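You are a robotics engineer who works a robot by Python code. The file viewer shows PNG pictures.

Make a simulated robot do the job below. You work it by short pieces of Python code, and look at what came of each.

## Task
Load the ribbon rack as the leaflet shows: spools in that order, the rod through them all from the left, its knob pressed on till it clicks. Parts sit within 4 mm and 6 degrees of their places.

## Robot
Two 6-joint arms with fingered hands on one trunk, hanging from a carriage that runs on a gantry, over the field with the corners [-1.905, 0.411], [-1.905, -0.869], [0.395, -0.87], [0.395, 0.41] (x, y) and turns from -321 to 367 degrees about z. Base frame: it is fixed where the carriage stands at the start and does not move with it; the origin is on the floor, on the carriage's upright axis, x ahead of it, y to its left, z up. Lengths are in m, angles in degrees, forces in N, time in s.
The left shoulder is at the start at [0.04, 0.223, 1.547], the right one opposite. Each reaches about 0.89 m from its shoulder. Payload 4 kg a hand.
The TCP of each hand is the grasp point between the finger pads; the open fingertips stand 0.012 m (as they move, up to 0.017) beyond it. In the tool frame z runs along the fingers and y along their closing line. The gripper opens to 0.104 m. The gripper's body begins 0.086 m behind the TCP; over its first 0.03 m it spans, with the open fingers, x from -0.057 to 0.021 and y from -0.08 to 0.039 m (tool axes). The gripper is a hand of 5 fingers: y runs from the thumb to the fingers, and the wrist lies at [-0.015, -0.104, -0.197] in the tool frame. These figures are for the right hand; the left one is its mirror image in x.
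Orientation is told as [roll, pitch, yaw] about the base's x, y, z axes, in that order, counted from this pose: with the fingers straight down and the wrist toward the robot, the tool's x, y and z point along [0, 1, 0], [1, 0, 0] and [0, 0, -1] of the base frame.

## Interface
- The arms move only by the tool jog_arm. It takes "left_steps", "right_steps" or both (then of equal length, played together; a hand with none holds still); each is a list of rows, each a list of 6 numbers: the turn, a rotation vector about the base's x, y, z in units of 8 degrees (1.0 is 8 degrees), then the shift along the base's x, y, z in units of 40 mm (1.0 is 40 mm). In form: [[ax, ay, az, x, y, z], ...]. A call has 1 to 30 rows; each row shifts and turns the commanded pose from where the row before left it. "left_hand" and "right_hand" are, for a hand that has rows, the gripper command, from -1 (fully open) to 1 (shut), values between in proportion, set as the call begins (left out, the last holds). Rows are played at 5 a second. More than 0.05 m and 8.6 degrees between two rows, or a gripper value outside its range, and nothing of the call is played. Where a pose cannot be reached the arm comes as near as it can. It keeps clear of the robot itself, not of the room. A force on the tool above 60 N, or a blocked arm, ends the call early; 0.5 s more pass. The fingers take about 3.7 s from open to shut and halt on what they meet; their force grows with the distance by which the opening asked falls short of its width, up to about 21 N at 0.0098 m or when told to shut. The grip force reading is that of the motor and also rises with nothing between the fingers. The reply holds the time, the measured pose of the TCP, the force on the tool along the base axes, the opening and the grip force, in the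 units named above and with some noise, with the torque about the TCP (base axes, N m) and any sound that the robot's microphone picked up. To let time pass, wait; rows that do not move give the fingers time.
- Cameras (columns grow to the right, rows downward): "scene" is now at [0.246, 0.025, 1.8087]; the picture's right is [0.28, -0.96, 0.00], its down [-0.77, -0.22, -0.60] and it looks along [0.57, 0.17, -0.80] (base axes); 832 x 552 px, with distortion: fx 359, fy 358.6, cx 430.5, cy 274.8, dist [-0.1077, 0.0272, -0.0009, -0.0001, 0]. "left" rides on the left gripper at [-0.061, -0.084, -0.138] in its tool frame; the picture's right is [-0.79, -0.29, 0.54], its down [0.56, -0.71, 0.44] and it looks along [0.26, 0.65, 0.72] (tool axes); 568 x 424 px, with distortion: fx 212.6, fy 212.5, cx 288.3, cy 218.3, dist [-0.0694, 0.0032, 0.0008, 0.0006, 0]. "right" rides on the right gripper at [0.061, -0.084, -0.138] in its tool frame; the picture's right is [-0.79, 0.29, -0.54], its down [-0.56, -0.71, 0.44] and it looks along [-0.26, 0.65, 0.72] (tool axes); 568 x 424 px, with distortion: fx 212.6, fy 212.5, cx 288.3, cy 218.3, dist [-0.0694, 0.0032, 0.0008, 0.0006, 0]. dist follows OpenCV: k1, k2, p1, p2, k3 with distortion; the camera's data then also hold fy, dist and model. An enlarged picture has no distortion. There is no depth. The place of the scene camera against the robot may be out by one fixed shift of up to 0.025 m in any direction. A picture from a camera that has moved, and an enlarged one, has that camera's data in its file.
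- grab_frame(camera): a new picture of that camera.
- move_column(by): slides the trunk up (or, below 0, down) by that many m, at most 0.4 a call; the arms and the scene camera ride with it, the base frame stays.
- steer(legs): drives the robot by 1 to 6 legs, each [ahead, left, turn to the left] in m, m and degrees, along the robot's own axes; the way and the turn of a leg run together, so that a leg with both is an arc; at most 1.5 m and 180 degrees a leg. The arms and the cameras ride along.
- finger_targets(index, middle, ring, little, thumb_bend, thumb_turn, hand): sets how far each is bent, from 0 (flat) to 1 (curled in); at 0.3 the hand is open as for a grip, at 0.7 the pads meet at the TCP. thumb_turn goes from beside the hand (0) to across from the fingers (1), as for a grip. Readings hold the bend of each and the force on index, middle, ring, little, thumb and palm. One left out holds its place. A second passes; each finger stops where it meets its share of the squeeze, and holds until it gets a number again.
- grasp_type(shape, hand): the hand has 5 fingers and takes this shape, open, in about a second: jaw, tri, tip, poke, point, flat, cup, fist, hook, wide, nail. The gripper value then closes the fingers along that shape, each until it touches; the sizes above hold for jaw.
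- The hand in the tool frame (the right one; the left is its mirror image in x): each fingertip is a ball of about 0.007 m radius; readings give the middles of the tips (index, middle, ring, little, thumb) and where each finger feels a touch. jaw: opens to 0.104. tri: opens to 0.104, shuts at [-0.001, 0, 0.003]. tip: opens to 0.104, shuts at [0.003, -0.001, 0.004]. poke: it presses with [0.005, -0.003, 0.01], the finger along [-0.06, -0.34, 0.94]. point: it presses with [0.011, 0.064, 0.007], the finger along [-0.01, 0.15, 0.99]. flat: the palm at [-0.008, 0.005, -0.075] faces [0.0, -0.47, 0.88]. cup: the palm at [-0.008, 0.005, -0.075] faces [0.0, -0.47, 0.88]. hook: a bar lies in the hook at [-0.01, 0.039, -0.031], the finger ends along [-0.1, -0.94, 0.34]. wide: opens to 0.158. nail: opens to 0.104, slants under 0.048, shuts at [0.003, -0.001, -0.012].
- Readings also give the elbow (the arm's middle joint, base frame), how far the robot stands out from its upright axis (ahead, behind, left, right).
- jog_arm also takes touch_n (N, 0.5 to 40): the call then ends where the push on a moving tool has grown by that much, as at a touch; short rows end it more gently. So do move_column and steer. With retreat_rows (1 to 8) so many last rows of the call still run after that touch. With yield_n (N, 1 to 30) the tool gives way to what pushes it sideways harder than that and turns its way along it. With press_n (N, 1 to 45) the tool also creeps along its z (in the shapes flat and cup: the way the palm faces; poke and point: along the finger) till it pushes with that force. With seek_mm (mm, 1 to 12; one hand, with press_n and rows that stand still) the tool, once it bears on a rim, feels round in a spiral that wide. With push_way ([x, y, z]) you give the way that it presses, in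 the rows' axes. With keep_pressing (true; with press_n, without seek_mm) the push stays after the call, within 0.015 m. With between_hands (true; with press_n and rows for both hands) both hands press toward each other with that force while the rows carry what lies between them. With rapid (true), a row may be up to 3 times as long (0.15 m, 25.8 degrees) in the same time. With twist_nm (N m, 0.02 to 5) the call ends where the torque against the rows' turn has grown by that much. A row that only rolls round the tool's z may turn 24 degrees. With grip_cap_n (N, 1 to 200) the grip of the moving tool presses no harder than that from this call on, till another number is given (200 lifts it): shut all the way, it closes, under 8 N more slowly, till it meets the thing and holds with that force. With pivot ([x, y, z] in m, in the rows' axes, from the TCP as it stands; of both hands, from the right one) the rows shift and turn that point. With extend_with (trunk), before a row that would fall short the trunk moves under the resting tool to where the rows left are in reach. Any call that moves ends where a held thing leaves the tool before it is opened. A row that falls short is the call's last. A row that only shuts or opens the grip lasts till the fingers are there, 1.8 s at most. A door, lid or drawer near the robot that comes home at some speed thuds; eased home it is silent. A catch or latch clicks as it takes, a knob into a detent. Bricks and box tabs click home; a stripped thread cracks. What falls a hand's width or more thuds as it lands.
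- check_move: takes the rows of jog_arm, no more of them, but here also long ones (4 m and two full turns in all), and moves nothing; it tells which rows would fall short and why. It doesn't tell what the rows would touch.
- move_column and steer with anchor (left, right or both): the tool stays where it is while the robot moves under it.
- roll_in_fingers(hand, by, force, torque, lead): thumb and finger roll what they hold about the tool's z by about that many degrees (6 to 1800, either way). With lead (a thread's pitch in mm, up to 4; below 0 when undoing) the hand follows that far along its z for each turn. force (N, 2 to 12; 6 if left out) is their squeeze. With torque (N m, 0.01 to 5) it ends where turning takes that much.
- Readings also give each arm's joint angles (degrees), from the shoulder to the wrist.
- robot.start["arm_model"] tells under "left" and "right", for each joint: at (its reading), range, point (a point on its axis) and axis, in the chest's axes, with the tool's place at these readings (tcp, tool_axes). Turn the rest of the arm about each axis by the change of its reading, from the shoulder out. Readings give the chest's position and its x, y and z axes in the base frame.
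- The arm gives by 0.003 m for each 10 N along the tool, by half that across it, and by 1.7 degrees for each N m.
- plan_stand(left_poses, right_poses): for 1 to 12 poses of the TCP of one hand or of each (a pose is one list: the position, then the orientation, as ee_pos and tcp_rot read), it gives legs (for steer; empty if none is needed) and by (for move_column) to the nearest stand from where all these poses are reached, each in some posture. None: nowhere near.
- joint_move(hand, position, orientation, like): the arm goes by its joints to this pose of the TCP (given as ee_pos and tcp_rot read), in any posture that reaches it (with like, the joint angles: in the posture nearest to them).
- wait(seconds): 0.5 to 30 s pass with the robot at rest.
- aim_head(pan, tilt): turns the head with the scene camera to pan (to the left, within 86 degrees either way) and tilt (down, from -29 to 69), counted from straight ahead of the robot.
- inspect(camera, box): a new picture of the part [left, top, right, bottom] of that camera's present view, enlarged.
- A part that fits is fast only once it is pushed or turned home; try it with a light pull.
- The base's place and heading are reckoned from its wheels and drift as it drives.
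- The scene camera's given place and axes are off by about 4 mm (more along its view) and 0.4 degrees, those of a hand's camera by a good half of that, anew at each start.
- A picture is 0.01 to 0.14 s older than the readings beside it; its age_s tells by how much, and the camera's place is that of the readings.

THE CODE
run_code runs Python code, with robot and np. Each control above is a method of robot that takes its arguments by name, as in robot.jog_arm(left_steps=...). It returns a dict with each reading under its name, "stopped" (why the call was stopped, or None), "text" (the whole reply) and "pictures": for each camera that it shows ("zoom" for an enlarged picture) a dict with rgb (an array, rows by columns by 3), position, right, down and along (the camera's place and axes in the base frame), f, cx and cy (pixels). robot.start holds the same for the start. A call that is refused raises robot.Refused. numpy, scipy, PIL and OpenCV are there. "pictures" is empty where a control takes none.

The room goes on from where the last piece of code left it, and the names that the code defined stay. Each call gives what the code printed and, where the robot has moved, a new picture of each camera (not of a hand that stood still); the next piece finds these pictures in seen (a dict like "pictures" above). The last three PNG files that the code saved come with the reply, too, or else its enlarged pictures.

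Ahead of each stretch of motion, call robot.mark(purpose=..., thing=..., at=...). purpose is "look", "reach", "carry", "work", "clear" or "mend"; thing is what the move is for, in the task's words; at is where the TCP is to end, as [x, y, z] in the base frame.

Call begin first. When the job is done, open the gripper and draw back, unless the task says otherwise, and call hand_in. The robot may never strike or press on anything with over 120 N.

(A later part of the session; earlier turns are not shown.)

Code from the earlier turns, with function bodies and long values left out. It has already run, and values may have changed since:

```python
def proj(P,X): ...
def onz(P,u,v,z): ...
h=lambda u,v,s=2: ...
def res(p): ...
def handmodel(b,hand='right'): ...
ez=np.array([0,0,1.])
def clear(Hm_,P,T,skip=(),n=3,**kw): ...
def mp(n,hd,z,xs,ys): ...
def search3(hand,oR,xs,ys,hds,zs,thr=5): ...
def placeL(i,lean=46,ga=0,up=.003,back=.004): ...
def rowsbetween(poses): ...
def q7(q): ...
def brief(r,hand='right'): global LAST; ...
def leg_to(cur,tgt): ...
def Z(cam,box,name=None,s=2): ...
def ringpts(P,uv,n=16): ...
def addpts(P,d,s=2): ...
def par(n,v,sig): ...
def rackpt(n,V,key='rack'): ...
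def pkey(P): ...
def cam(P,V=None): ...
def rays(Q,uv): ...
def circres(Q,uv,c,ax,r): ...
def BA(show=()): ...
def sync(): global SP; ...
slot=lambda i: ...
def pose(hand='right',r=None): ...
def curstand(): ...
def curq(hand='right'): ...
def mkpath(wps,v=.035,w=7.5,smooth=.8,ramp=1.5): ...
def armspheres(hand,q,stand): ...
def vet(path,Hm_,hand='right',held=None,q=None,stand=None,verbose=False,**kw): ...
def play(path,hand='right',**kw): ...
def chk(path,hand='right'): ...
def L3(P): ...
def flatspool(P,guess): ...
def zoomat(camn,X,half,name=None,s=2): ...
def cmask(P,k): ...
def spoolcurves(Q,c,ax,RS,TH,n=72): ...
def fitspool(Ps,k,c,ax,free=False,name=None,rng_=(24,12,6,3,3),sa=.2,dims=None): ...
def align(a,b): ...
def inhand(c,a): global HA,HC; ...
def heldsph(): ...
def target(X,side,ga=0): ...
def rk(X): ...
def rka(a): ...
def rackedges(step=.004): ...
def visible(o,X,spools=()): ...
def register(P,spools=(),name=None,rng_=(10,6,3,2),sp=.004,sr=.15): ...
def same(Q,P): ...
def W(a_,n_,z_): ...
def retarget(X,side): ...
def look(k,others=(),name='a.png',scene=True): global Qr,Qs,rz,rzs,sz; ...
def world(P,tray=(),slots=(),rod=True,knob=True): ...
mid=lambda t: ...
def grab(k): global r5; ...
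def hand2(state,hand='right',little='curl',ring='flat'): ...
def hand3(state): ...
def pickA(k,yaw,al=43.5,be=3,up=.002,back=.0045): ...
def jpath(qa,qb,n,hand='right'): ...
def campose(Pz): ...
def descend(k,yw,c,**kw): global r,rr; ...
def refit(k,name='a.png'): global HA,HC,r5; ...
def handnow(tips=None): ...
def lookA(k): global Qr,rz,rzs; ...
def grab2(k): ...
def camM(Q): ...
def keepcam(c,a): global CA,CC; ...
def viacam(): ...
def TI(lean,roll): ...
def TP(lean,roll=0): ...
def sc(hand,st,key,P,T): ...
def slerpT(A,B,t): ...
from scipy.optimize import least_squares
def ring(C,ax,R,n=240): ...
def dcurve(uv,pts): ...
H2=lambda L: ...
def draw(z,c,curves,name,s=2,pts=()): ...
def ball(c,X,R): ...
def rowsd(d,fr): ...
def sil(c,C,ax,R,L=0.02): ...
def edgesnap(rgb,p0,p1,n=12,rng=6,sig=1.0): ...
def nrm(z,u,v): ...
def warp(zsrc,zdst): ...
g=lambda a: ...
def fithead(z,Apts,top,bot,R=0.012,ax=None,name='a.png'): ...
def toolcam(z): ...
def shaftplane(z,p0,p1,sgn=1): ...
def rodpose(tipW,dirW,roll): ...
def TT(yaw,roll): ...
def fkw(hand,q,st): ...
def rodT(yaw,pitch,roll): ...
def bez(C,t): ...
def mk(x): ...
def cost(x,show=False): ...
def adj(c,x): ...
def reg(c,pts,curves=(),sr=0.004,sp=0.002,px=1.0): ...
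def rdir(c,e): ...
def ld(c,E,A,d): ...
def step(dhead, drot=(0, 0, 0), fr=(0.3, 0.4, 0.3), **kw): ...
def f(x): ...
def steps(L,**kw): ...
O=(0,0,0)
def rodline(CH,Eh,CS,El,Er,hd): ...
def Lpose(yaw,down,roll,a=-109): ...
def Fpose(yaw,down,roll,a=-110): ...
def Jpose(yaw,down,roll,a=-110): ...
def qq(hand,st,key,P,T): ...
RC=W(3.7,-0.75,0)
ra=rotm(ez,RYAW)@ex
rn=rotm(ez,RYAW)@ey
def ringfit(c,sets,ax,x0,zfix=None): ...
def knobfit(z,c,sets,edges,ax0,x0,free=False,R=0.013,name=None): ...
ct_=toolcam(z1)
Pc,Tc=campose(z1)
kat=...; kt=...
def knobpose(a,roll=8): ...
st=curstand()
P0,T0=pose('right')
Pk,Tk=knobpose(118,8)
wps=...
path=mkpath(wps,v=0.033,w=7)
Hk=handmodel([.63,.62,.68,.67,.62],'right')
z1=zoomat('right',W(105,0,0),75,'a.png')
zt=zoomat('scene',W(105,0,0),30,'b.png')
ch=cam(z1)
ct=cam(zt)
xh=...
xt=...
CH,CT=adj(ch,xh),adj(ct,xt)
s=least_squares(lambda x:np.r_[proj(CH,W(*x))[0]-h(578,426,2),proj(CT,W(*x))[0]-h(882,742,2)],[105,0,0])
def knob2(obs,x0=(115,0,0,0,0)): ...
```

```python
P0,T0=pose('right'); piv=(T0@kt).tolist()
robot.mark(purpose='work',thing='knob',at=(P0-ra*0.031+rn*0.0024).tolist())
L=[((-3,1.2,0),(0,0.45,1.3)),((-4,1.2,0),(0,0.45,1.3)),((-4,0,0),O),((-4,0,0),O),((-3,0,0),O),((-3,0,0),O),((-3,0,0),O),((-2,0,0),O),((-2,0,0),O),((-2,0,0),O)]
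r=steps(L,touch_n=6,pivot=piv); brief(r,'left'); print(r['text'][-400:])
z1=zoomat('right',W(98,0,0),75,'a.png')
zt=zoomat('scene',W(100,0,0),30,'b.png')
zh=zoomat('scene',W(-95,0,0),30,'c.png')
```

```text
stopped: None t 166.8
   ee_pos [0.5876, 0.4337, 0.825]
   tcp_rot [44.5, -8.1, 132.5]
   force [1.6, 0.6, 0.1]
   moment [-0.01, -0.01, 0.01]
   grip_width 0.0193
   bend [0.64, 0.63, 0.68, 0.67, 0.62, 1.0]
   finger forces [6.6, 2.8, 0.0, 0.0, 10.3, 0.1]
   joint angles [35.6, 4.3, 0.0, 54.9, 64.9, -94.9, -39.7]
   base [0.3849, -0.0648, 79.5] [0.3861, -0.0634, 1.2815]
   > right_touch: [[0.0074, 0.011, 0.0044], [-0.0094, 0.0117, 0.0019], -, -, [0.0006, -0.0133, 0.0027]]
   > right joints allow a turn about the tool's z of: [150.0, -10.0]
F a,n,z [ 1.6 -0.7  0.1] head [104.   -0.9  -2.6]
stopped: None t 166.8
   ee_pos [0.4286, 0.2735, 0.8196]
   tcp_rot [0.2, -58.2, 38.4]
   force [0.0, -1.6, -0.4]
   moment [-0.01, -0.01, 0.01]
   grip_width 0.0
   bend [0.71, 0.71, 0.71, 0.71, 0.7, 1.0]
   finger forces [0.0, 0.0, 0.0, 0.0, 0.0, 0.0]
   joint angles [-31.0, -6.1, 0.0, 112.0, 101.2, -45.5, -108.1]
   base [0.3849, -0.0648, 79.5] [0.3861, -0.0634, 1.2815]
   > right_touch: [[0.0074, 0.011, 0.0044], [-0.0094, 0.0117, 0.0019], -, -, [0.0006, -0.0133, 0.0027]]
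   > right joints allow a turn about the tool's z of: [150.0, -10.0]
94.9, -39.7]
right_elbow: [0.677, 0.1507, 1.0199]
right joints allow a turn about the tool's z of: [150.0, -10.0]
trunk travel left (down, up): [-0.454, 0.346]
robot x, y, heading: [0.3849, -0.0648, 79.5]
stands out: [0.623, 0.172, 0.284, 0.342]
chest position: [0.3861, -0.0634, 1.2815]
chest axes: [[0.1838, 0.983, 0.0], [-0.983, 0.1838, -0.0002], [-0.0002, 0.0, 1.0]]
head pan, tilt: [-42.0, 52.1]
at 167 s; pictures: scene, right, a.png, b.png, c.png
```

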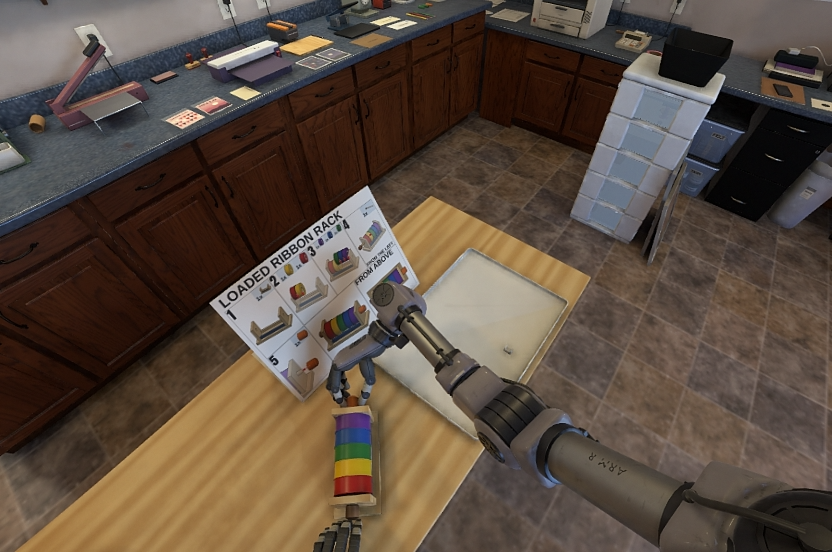

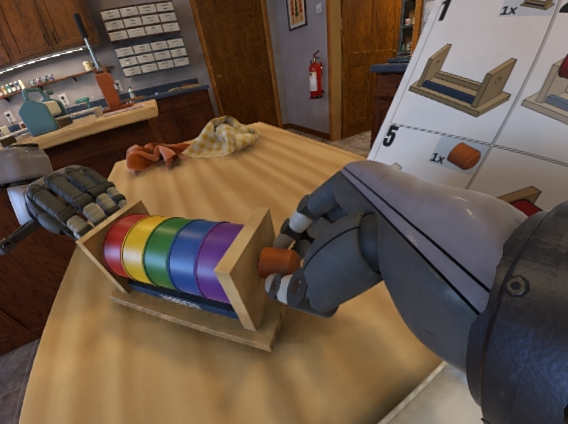

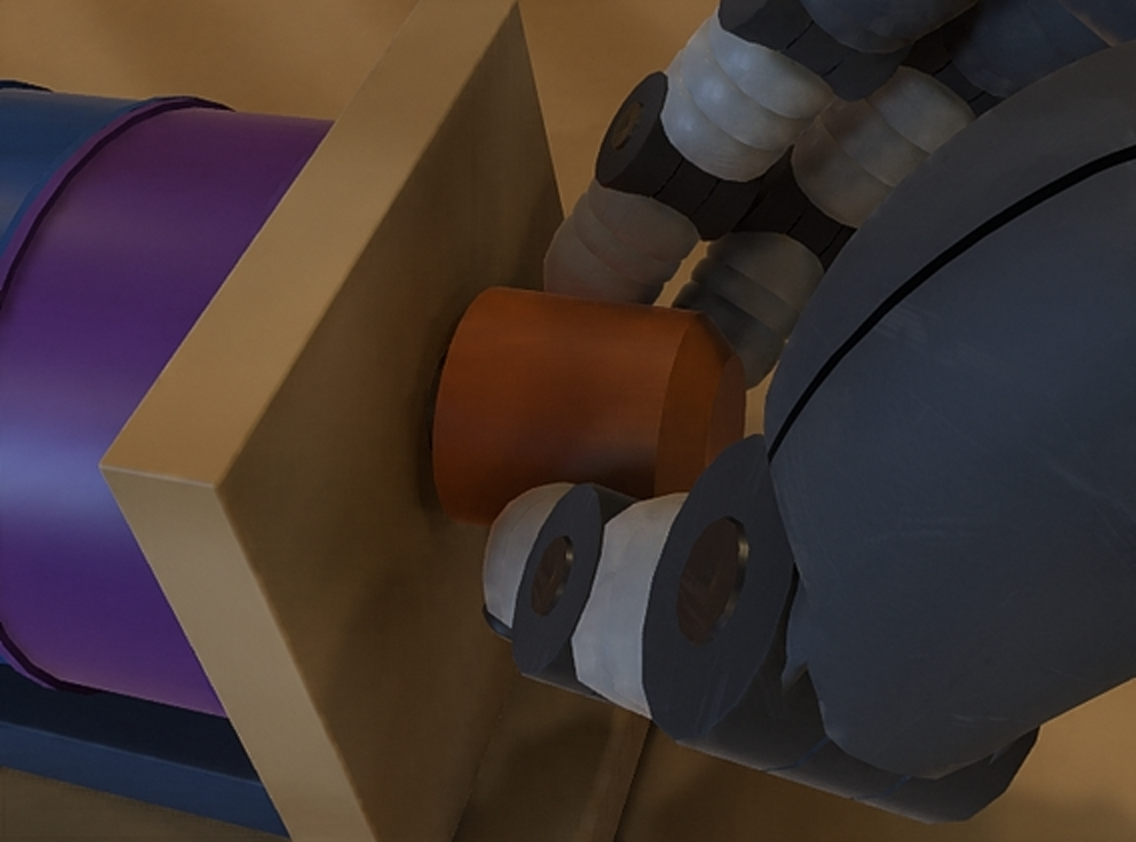

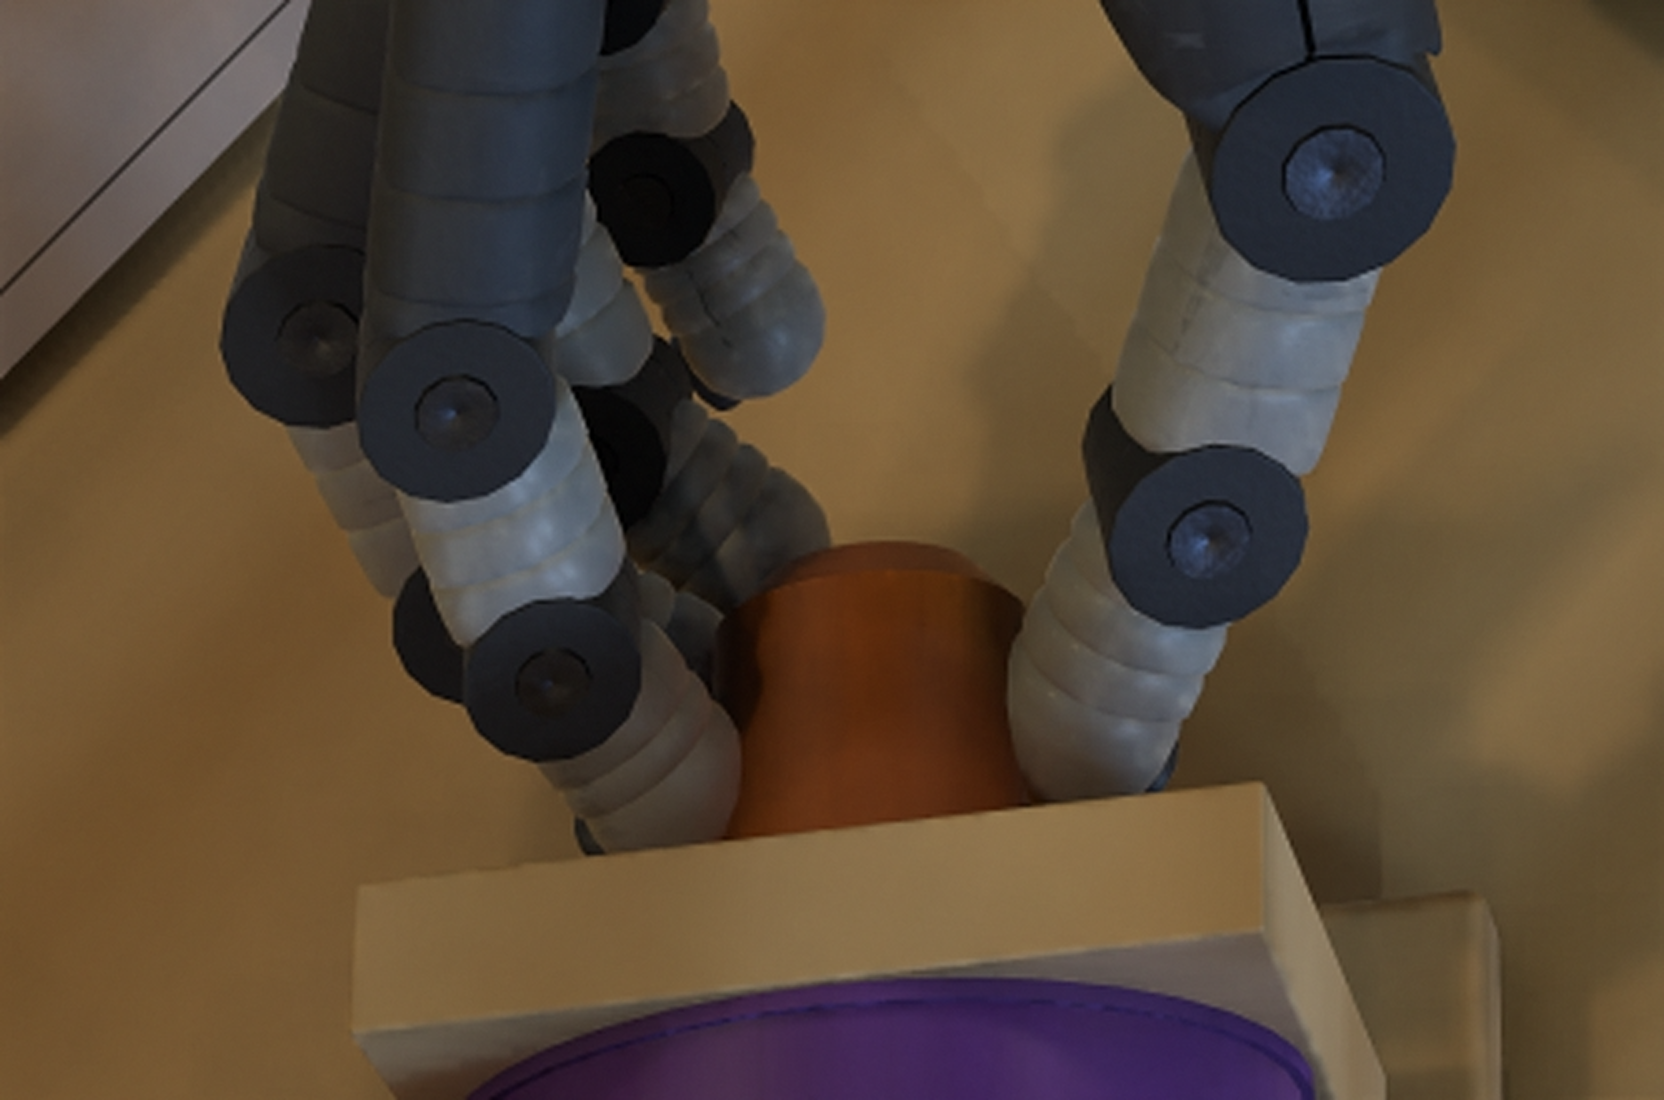

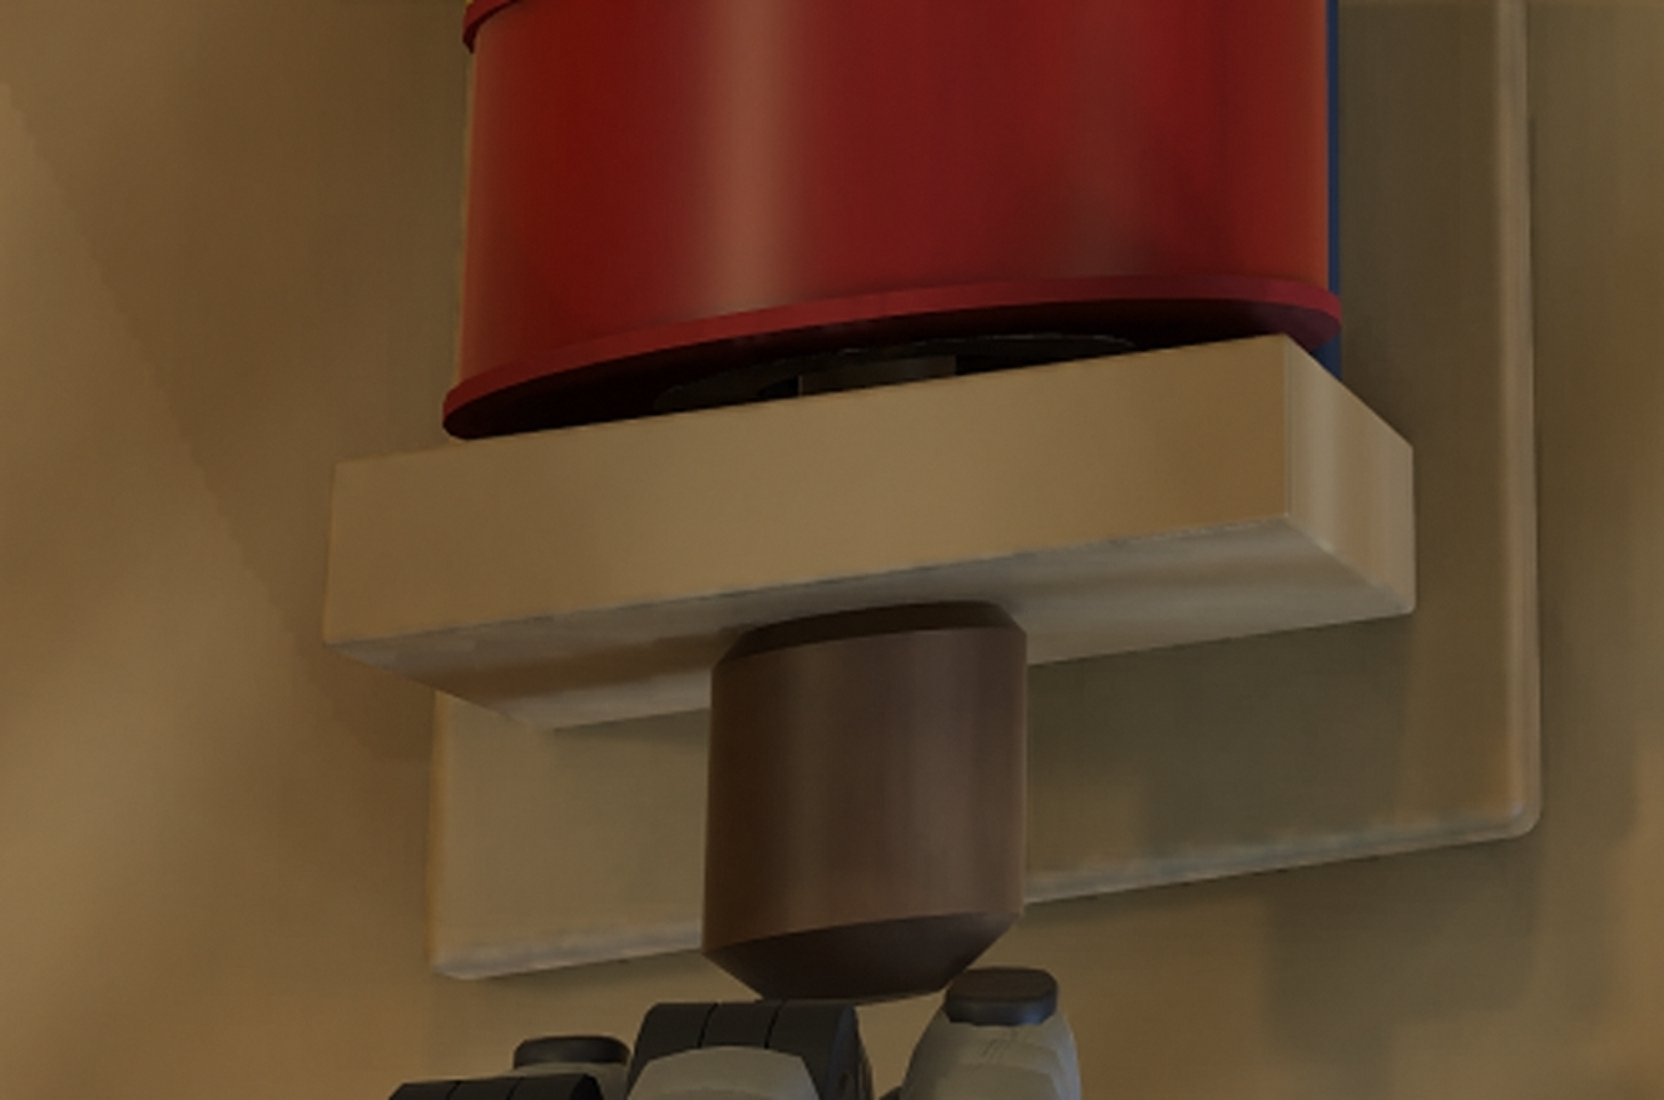

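```python
def both(dl,dr,n,**kw):
    r=robot.jog_arm(left_steps=[[0,0,0]+list(ra*dl/40)]*n,right_steps=[[0,0,0]+list(ra*dr/40)]*n,**kw); brief(r,'right')
    for hd_ in ('left','right'):
        F=np.array(r[hd_+'_force']); print(hd_,'F',np.round([F@ra,F@rn,F[2]],1),rk(r[hd_+'_ee_pos']),r[hd_+'_finger forces'])
    print([ (k,r[k]) for k in r if 'sound' in k.lower() or 'hear' in k.lower()],[l for l in r['text'].split('\n') if 'click' in l or 'sound' in l or 'hear' in l])
    return r
r=both(0.25,-0.75,10,touch_n=15,right_hand=0.8)
z1=zoomat('right',W(98,0,0),75,'a.png')
zt=zoomat('scene',W(100,0,0),30,'b.png')
zh=zoomat('scene',W(-95,0,0),30,'c.png')
```

```text
stopped: None t 169.4
   ee_pos [0.5845, 0.4312, 0.8256]
   tcp_rot [44.3, -8.1, 132.3]
   force [8.0, 6.1, -0.4]
   moment [-0.01, -0.04, -0.03]
   grip_width 0.0178
   bend [0.64, 0.63, 0.68, 0.68, 0.62, 1.0]
   finger forces [9.4, 5.1, 0.0, 0.0, 15.2, 0.0]
   joint angles [34.4, 4.0, 0.0, 57.5, 64.7, -95.0, -38.4]
   base [0.3848, -0.0648, 79.5] [0.3862, -0.0634, 1.2815]
   > left_touch: [[-0.002, 0.001, 0.0083], [0.0088, 0.002, 0.0057], -, -, -]
   > right_touch: [[0.0056, 0.0109, 0.0044], [-0.0093, 0.0125, 0.0026], -, -, [-0.0011, -0.012, 0.0022]]
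   > left joints allow a turn about the tool's z of: [80.0, -10.0]
   > right joints allow a turn about the tool's z of: [150.0, -10.0]
   > heard: snap
left F [-9.5 -0.2  1.7] [-119.8   -2.2   -2. ] [7.3, 6.6, 0.0, 0.1, 0.1, 0.0]
right F [10.  -1.2 -0.4] [101.5   2.7   3.5] [9.4, 5.1, 0.0, 0.0, 15.2, 0.0]
[('heard', 'snap')] ['heard: snap']
at 169 s; pictures: scene, right, a.png, b.png, c.png
```

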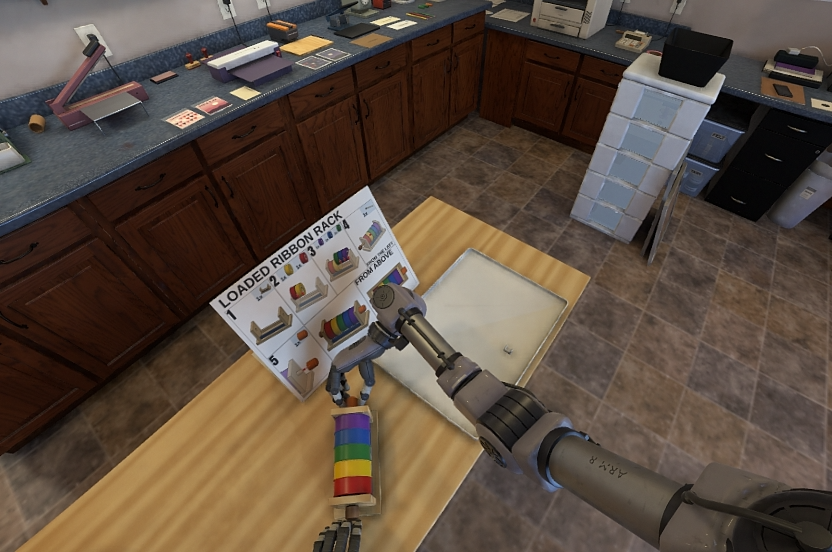

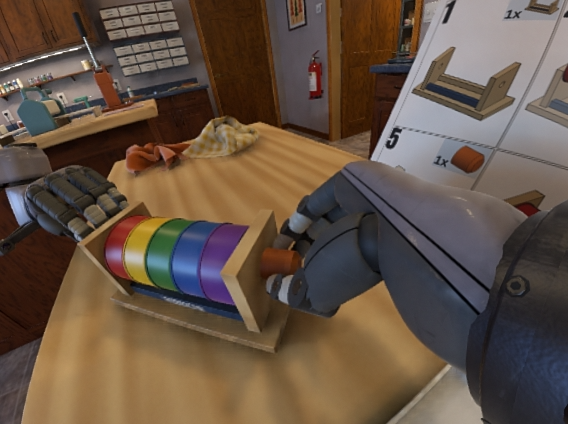

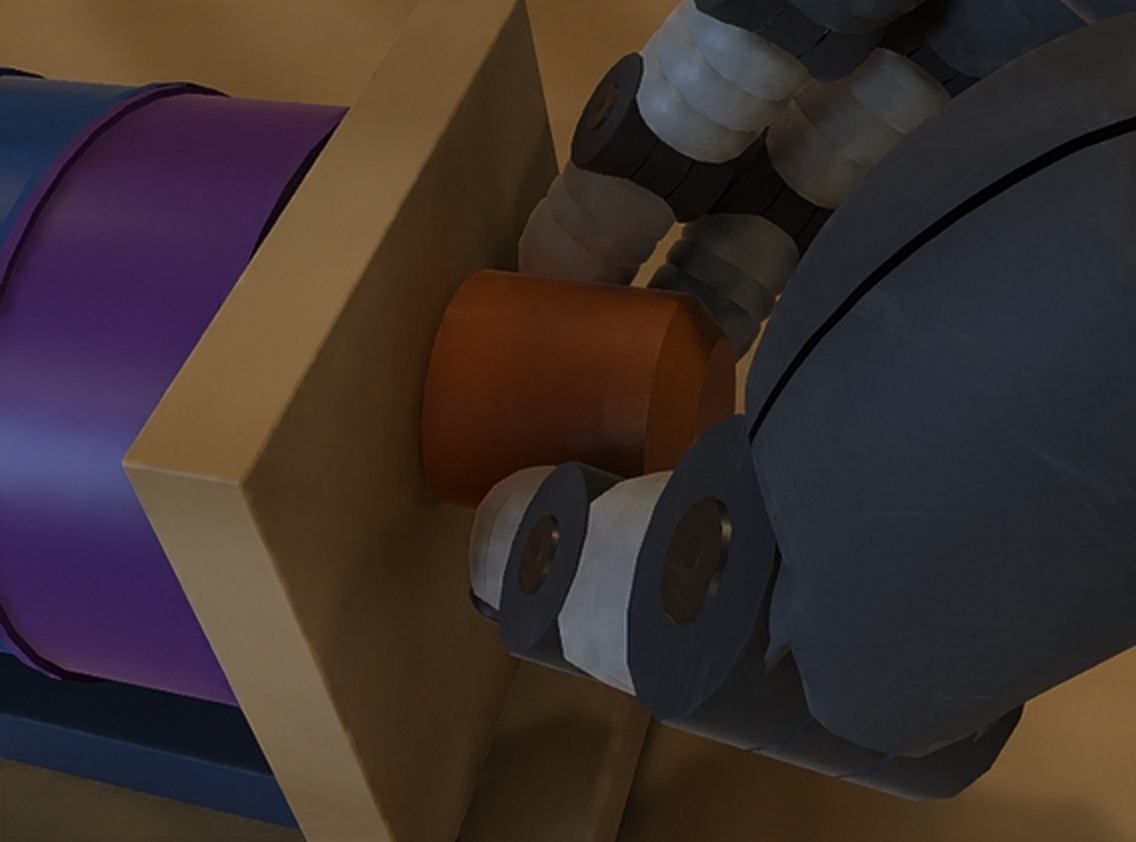

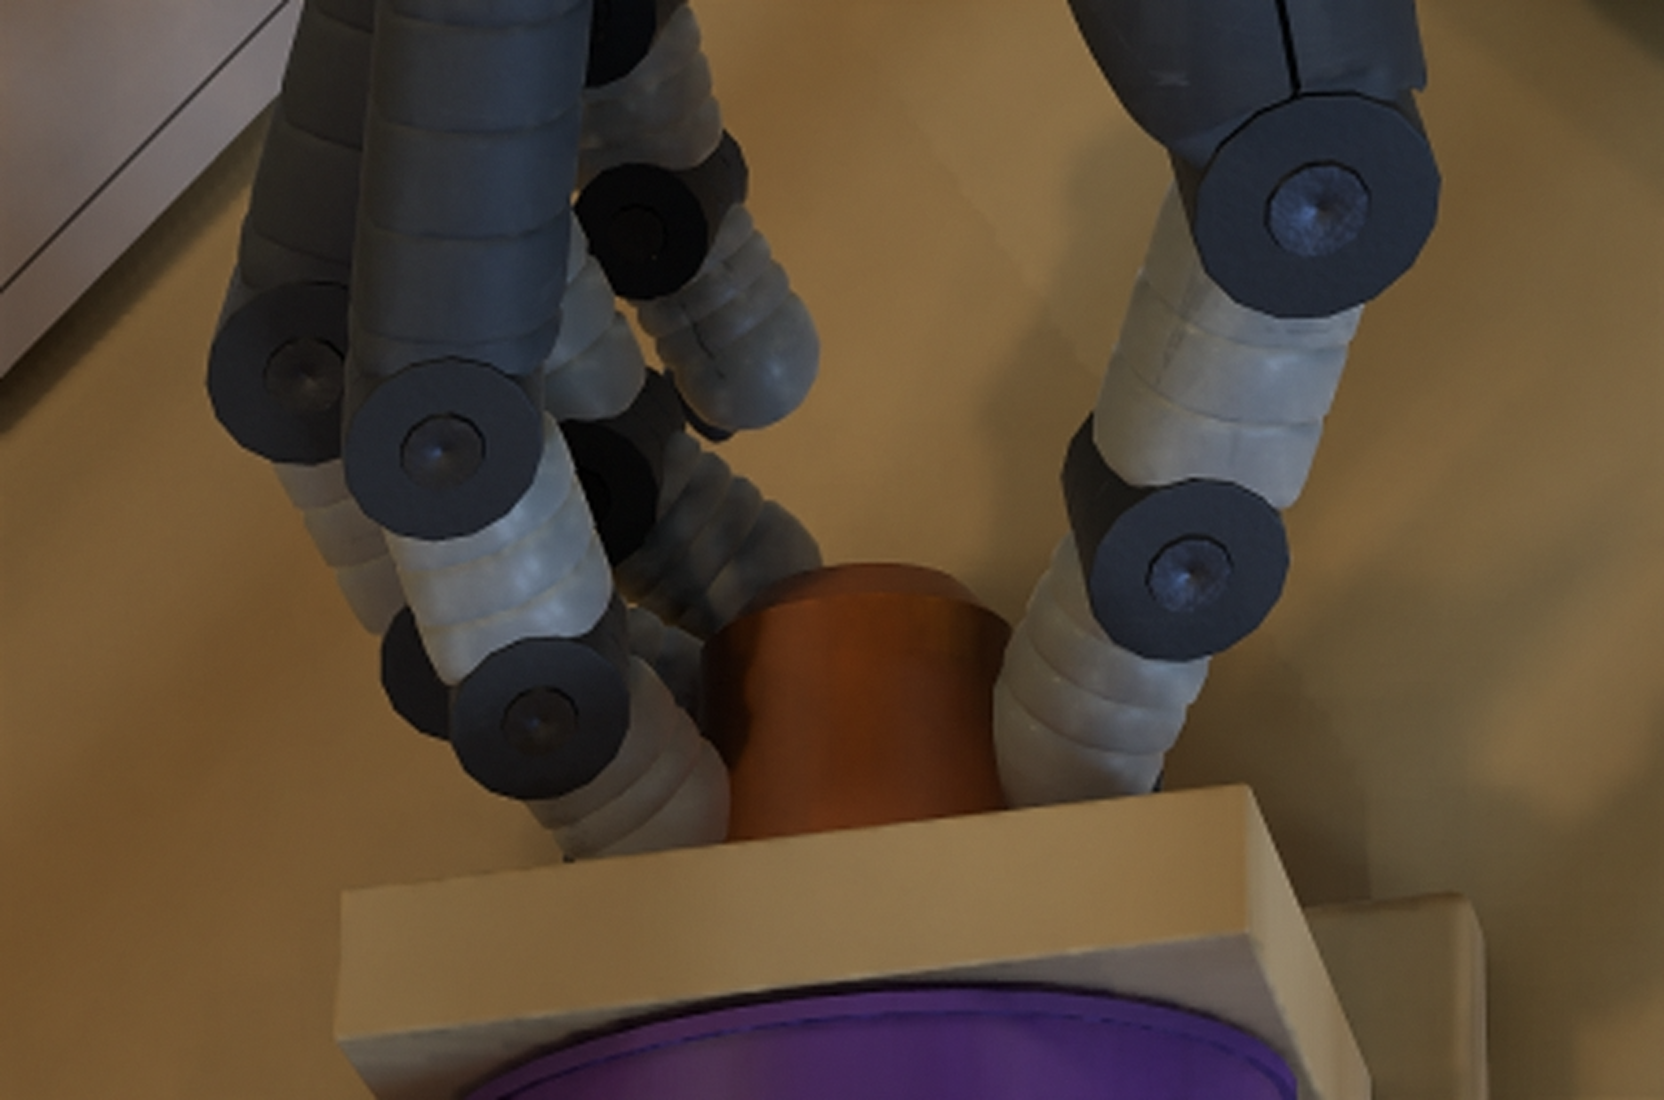

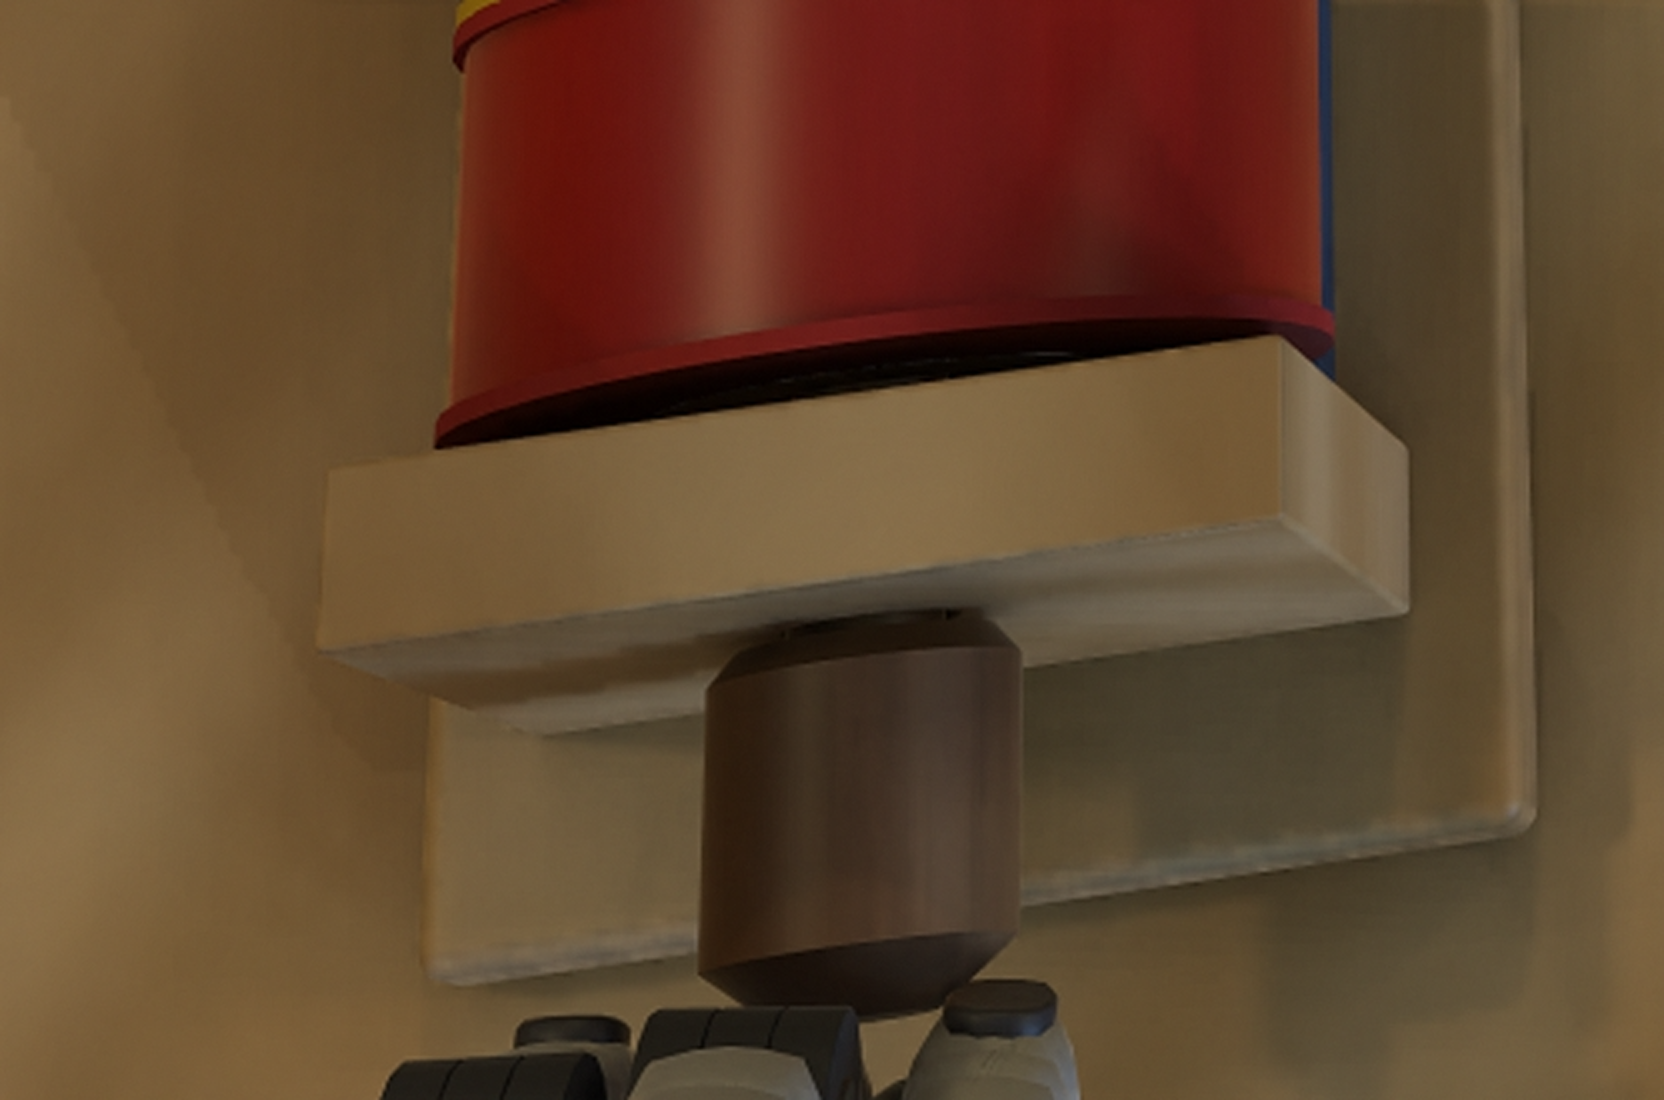

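```python
ch=cam(z1); ct=cam(zt); chh=cam(zh)
xh=reg(ch,[(W(84.3,-35.8,29.2),(242,484)),(W(72.7,-35.8,29.2),(122,461))],[(np.array([W(84.3,35.8,-48.2),W(84.3,-35.8,-48.2)]),[(454,840),(515,660)]),(np.array([W(84.3,-35.8,29.2),W(84.3,-35.8,-48.2)]),[(393,840)]),(np.array([W(84.3,35.8,29.2),W(84.3,35.8,-48.2)]),[(525,0),(557,170)]),(np.array([W(84.3,35.8,29.2),W(84.3,-35.8,29.2)]),[(512,0)])])
xt=reg(ct,[(W(84.3,35.8,29.2),(342,891)),(W(84.3,-35.8,29.2),(1249,784)),(W(72.7,35.8,29.2),(334,1041)),(W(72.7,-35.8,29.2),(1248,932))])
CH,CT=adj(ch,xh),adj(ct,xt)
kx=knob2([(CT,0.024,0.013,[(705,642),(745,616),(800,598),(880,591),(950,597),(1005,619)]),(CT,0.028,0.009,[(810,571),(870,562),(930,569)]),
 (CH,0,0.013,[(482,270),(460,290),(440,325),(425,375),(421,430),(427,475),(440,499)]),(CH,0.024,0.013,[(690,294),(672,320),(655,370),(647,425),(646,470)]),(CH,None,0.013,[(510,273),(650,289),(470,505)])],x0=(86,0,0,0,0))
xl_=reg(chh,[(W(-84.3,35.8,29.2),(316,654)),(W(-84.3,-35.8,29.2),(1282,514)),(W(-72.7,35.8,29.2),(328,469)),(W(-72.7,-35.8,29.2),(1281,334)),(W(-84.3,-35.8,-48.2),(1410,612))]); CL_=adj(chh,xl_)
print('head inner edge',rk(onz(CL_,*h(865,655,2),RC[2]+0.0113)),'outer edge',rk(onz(CL_,*h(860,941,2),RC[2]+0.0113)))
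s=least_squares(lambda x:dcurve(proj(CL_,ring(W(x[0],x[1],-6.6),ra,0.0348)),H2([(436,446),(470,424),(600,387),(800,349),(1000,326),(1150,319),(1280,325),(1333,343)])),[-68,0]); print('red left face',s.x,s.fun.max())
zs=zoomat('scene',W(0,0,0),75,'a.png')
```

```text
reg [-0.8 -3.7 -4.4  0.6 -1.9 -0.1] [-0.5 -0.7 -0.5  0.3  1.   1.3  0.3  0.5  0.3  1.2]
reg [ 0.   0.2 -3.9  0.3  0.3 -1.2] [ 0.3 -0.1 -0.7  0.5  0.1 -0.4  0.3  0.1]
knob mouth a,n,z, yaw, pitch [85.58  0.58 -0.08  0.06 -0.26] max res 1.5
reg [ 1.4  0.3 -6.9 -0.2 -0.7 -1.4] [ 0.6 -0.7  0.3  0.7 -0.4 -0.1 -0.1  0.5 -0.4 -0.3]
head inner edge [-87.6  -1.6  11.3] outer edge [-105.6   -1.6   11.3]
red left face [-69.1287   0.0412] 0.8887425240981923
at 169 s; pictures: a.png
```

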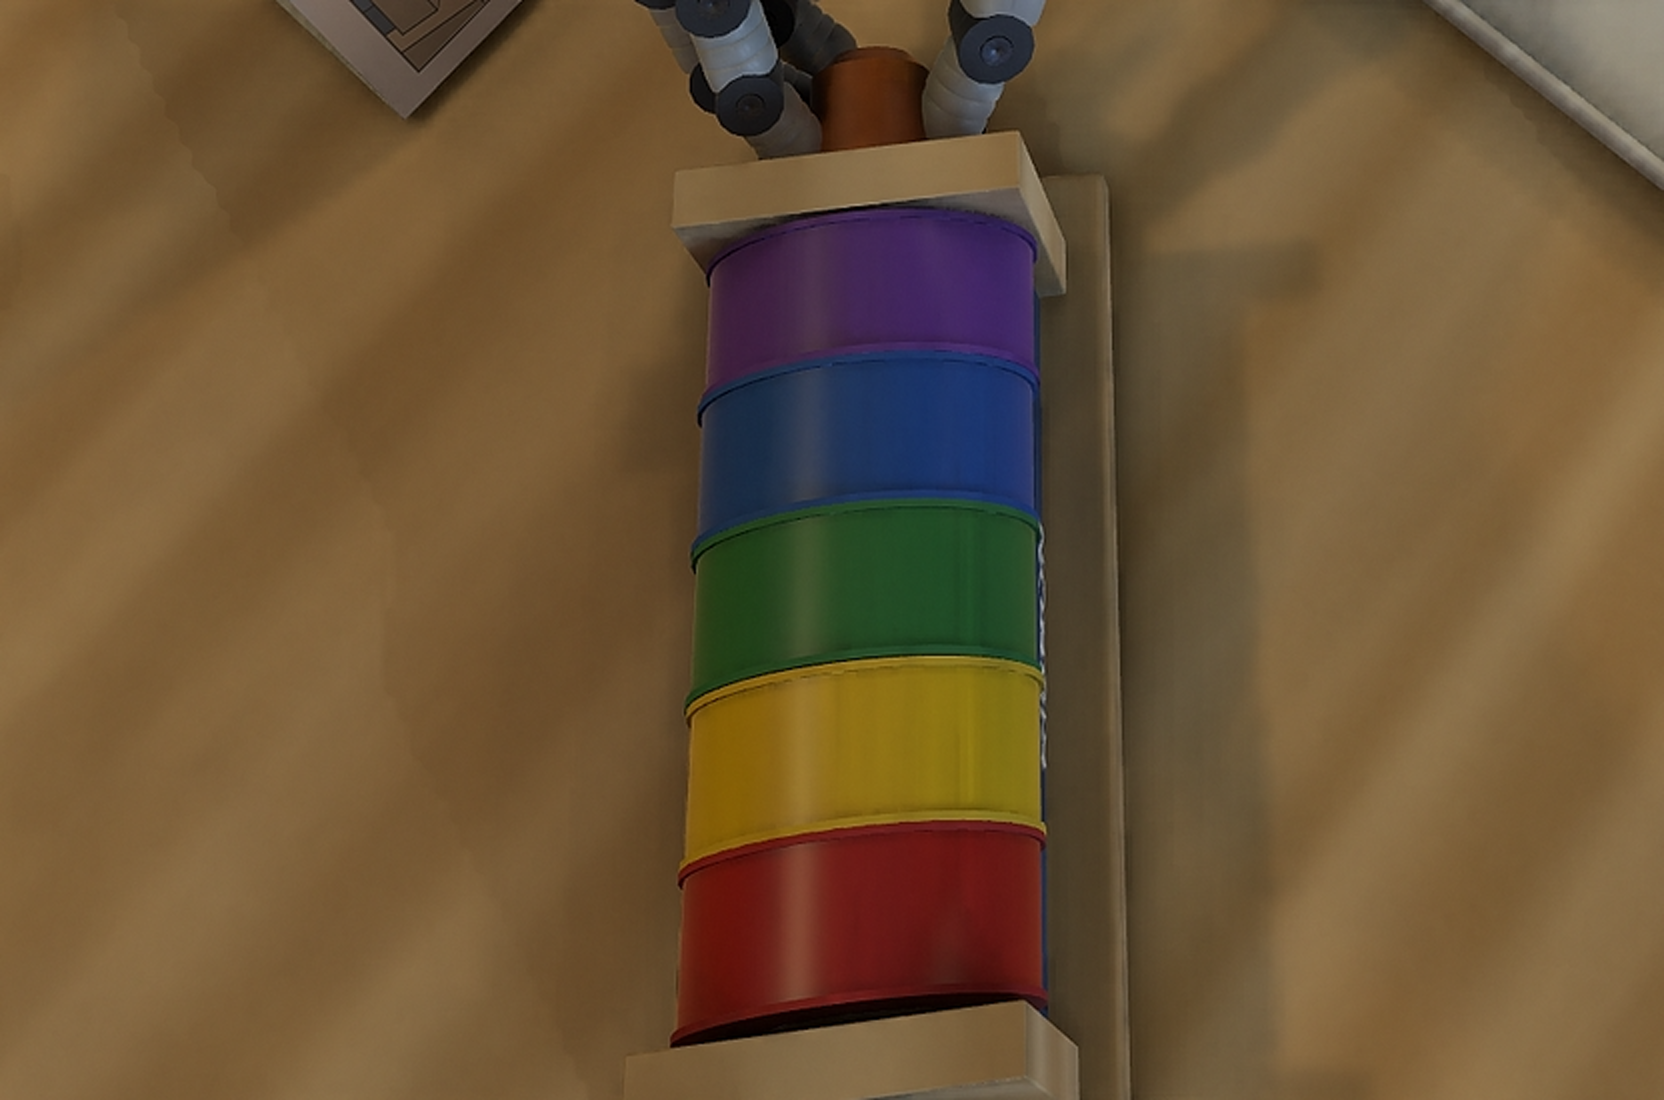

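```python
P0,T0=pose('right')
robot.mark(purpose='work',thing='knob',at=(P0+ra*0.004).tolist())
dl=[-1.3]*4+[-3]*5+[0]*3; dr=[0.9]*4+[0.7]*5+[0]*3
r=robot.jog_arm(left_steps=[[0,0,0]+list(ra*d/40) for d in dl],right_steps=[[0,0,0]+list(ra*d/40) for d in dr]); brief(r,'right')
for hd_ in ('left','right'):
    F=np.array(r.get(hd_+'_mean force',r[hd_+'_force'])); print(hd_,'F',np.round([F@ra,F@rn,F[2]],1),rk(r[hd_+'_ee_pos']))
z1=zoomat('right',W(98,0,0),75,'a.png')
zt=zoomat('scene',W(100,0,0),30,'b.png')
zh=zoomat('scene',W(-95,0,0),30,'c.png')
```

```text
stopped: None t 172.1
   ee_pos [0.5873, 0.4334, 0.8236]
   tcp_rot [44.7, -8.2, 132.4]
   force [-0.3, -1.5, 2.5]
   moment [-0.02, 0.03, 0.01]
   grip_width 0.0177
   bend [0.63, 0.63, 0.68, 0.68, 0.62, 1.0]
   finger forces [10.0, 3.8, 0.1, 0.0, 13.4, 0.0]
   joint angles [35.4, 4.2, 0.0, 55.1, 64.9, -94.9, -39.6]
   base [0.3848, -0.0648, 79.5] [0.3858, -0.0634, 1.2815]
   > left_mean force: [0.24, 0.17, -0.07]
   > right_mean force: [-1.28, -1.32, 2.07]
   > right_touch: [[0.0066, 0.0113, 0.0036], [-0.0077, 0.0118, 0.0027], -, -, [0.0001, -0.0132, 0.0027]]
   > left joints allow a turn about the tool's z of: [90.0, -20.0]
   > right joints allow a turn about the tool's z of: [150.0, -10.0]
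left F [ 0.3 -0.  -0.1] [-135.3    0.2   -2.7]
right F [-1.8 -0.1  2.1] [105.1   2.4   1.5]
at 173 s; pictures: scene, left, a.png, b.png, c.png
```

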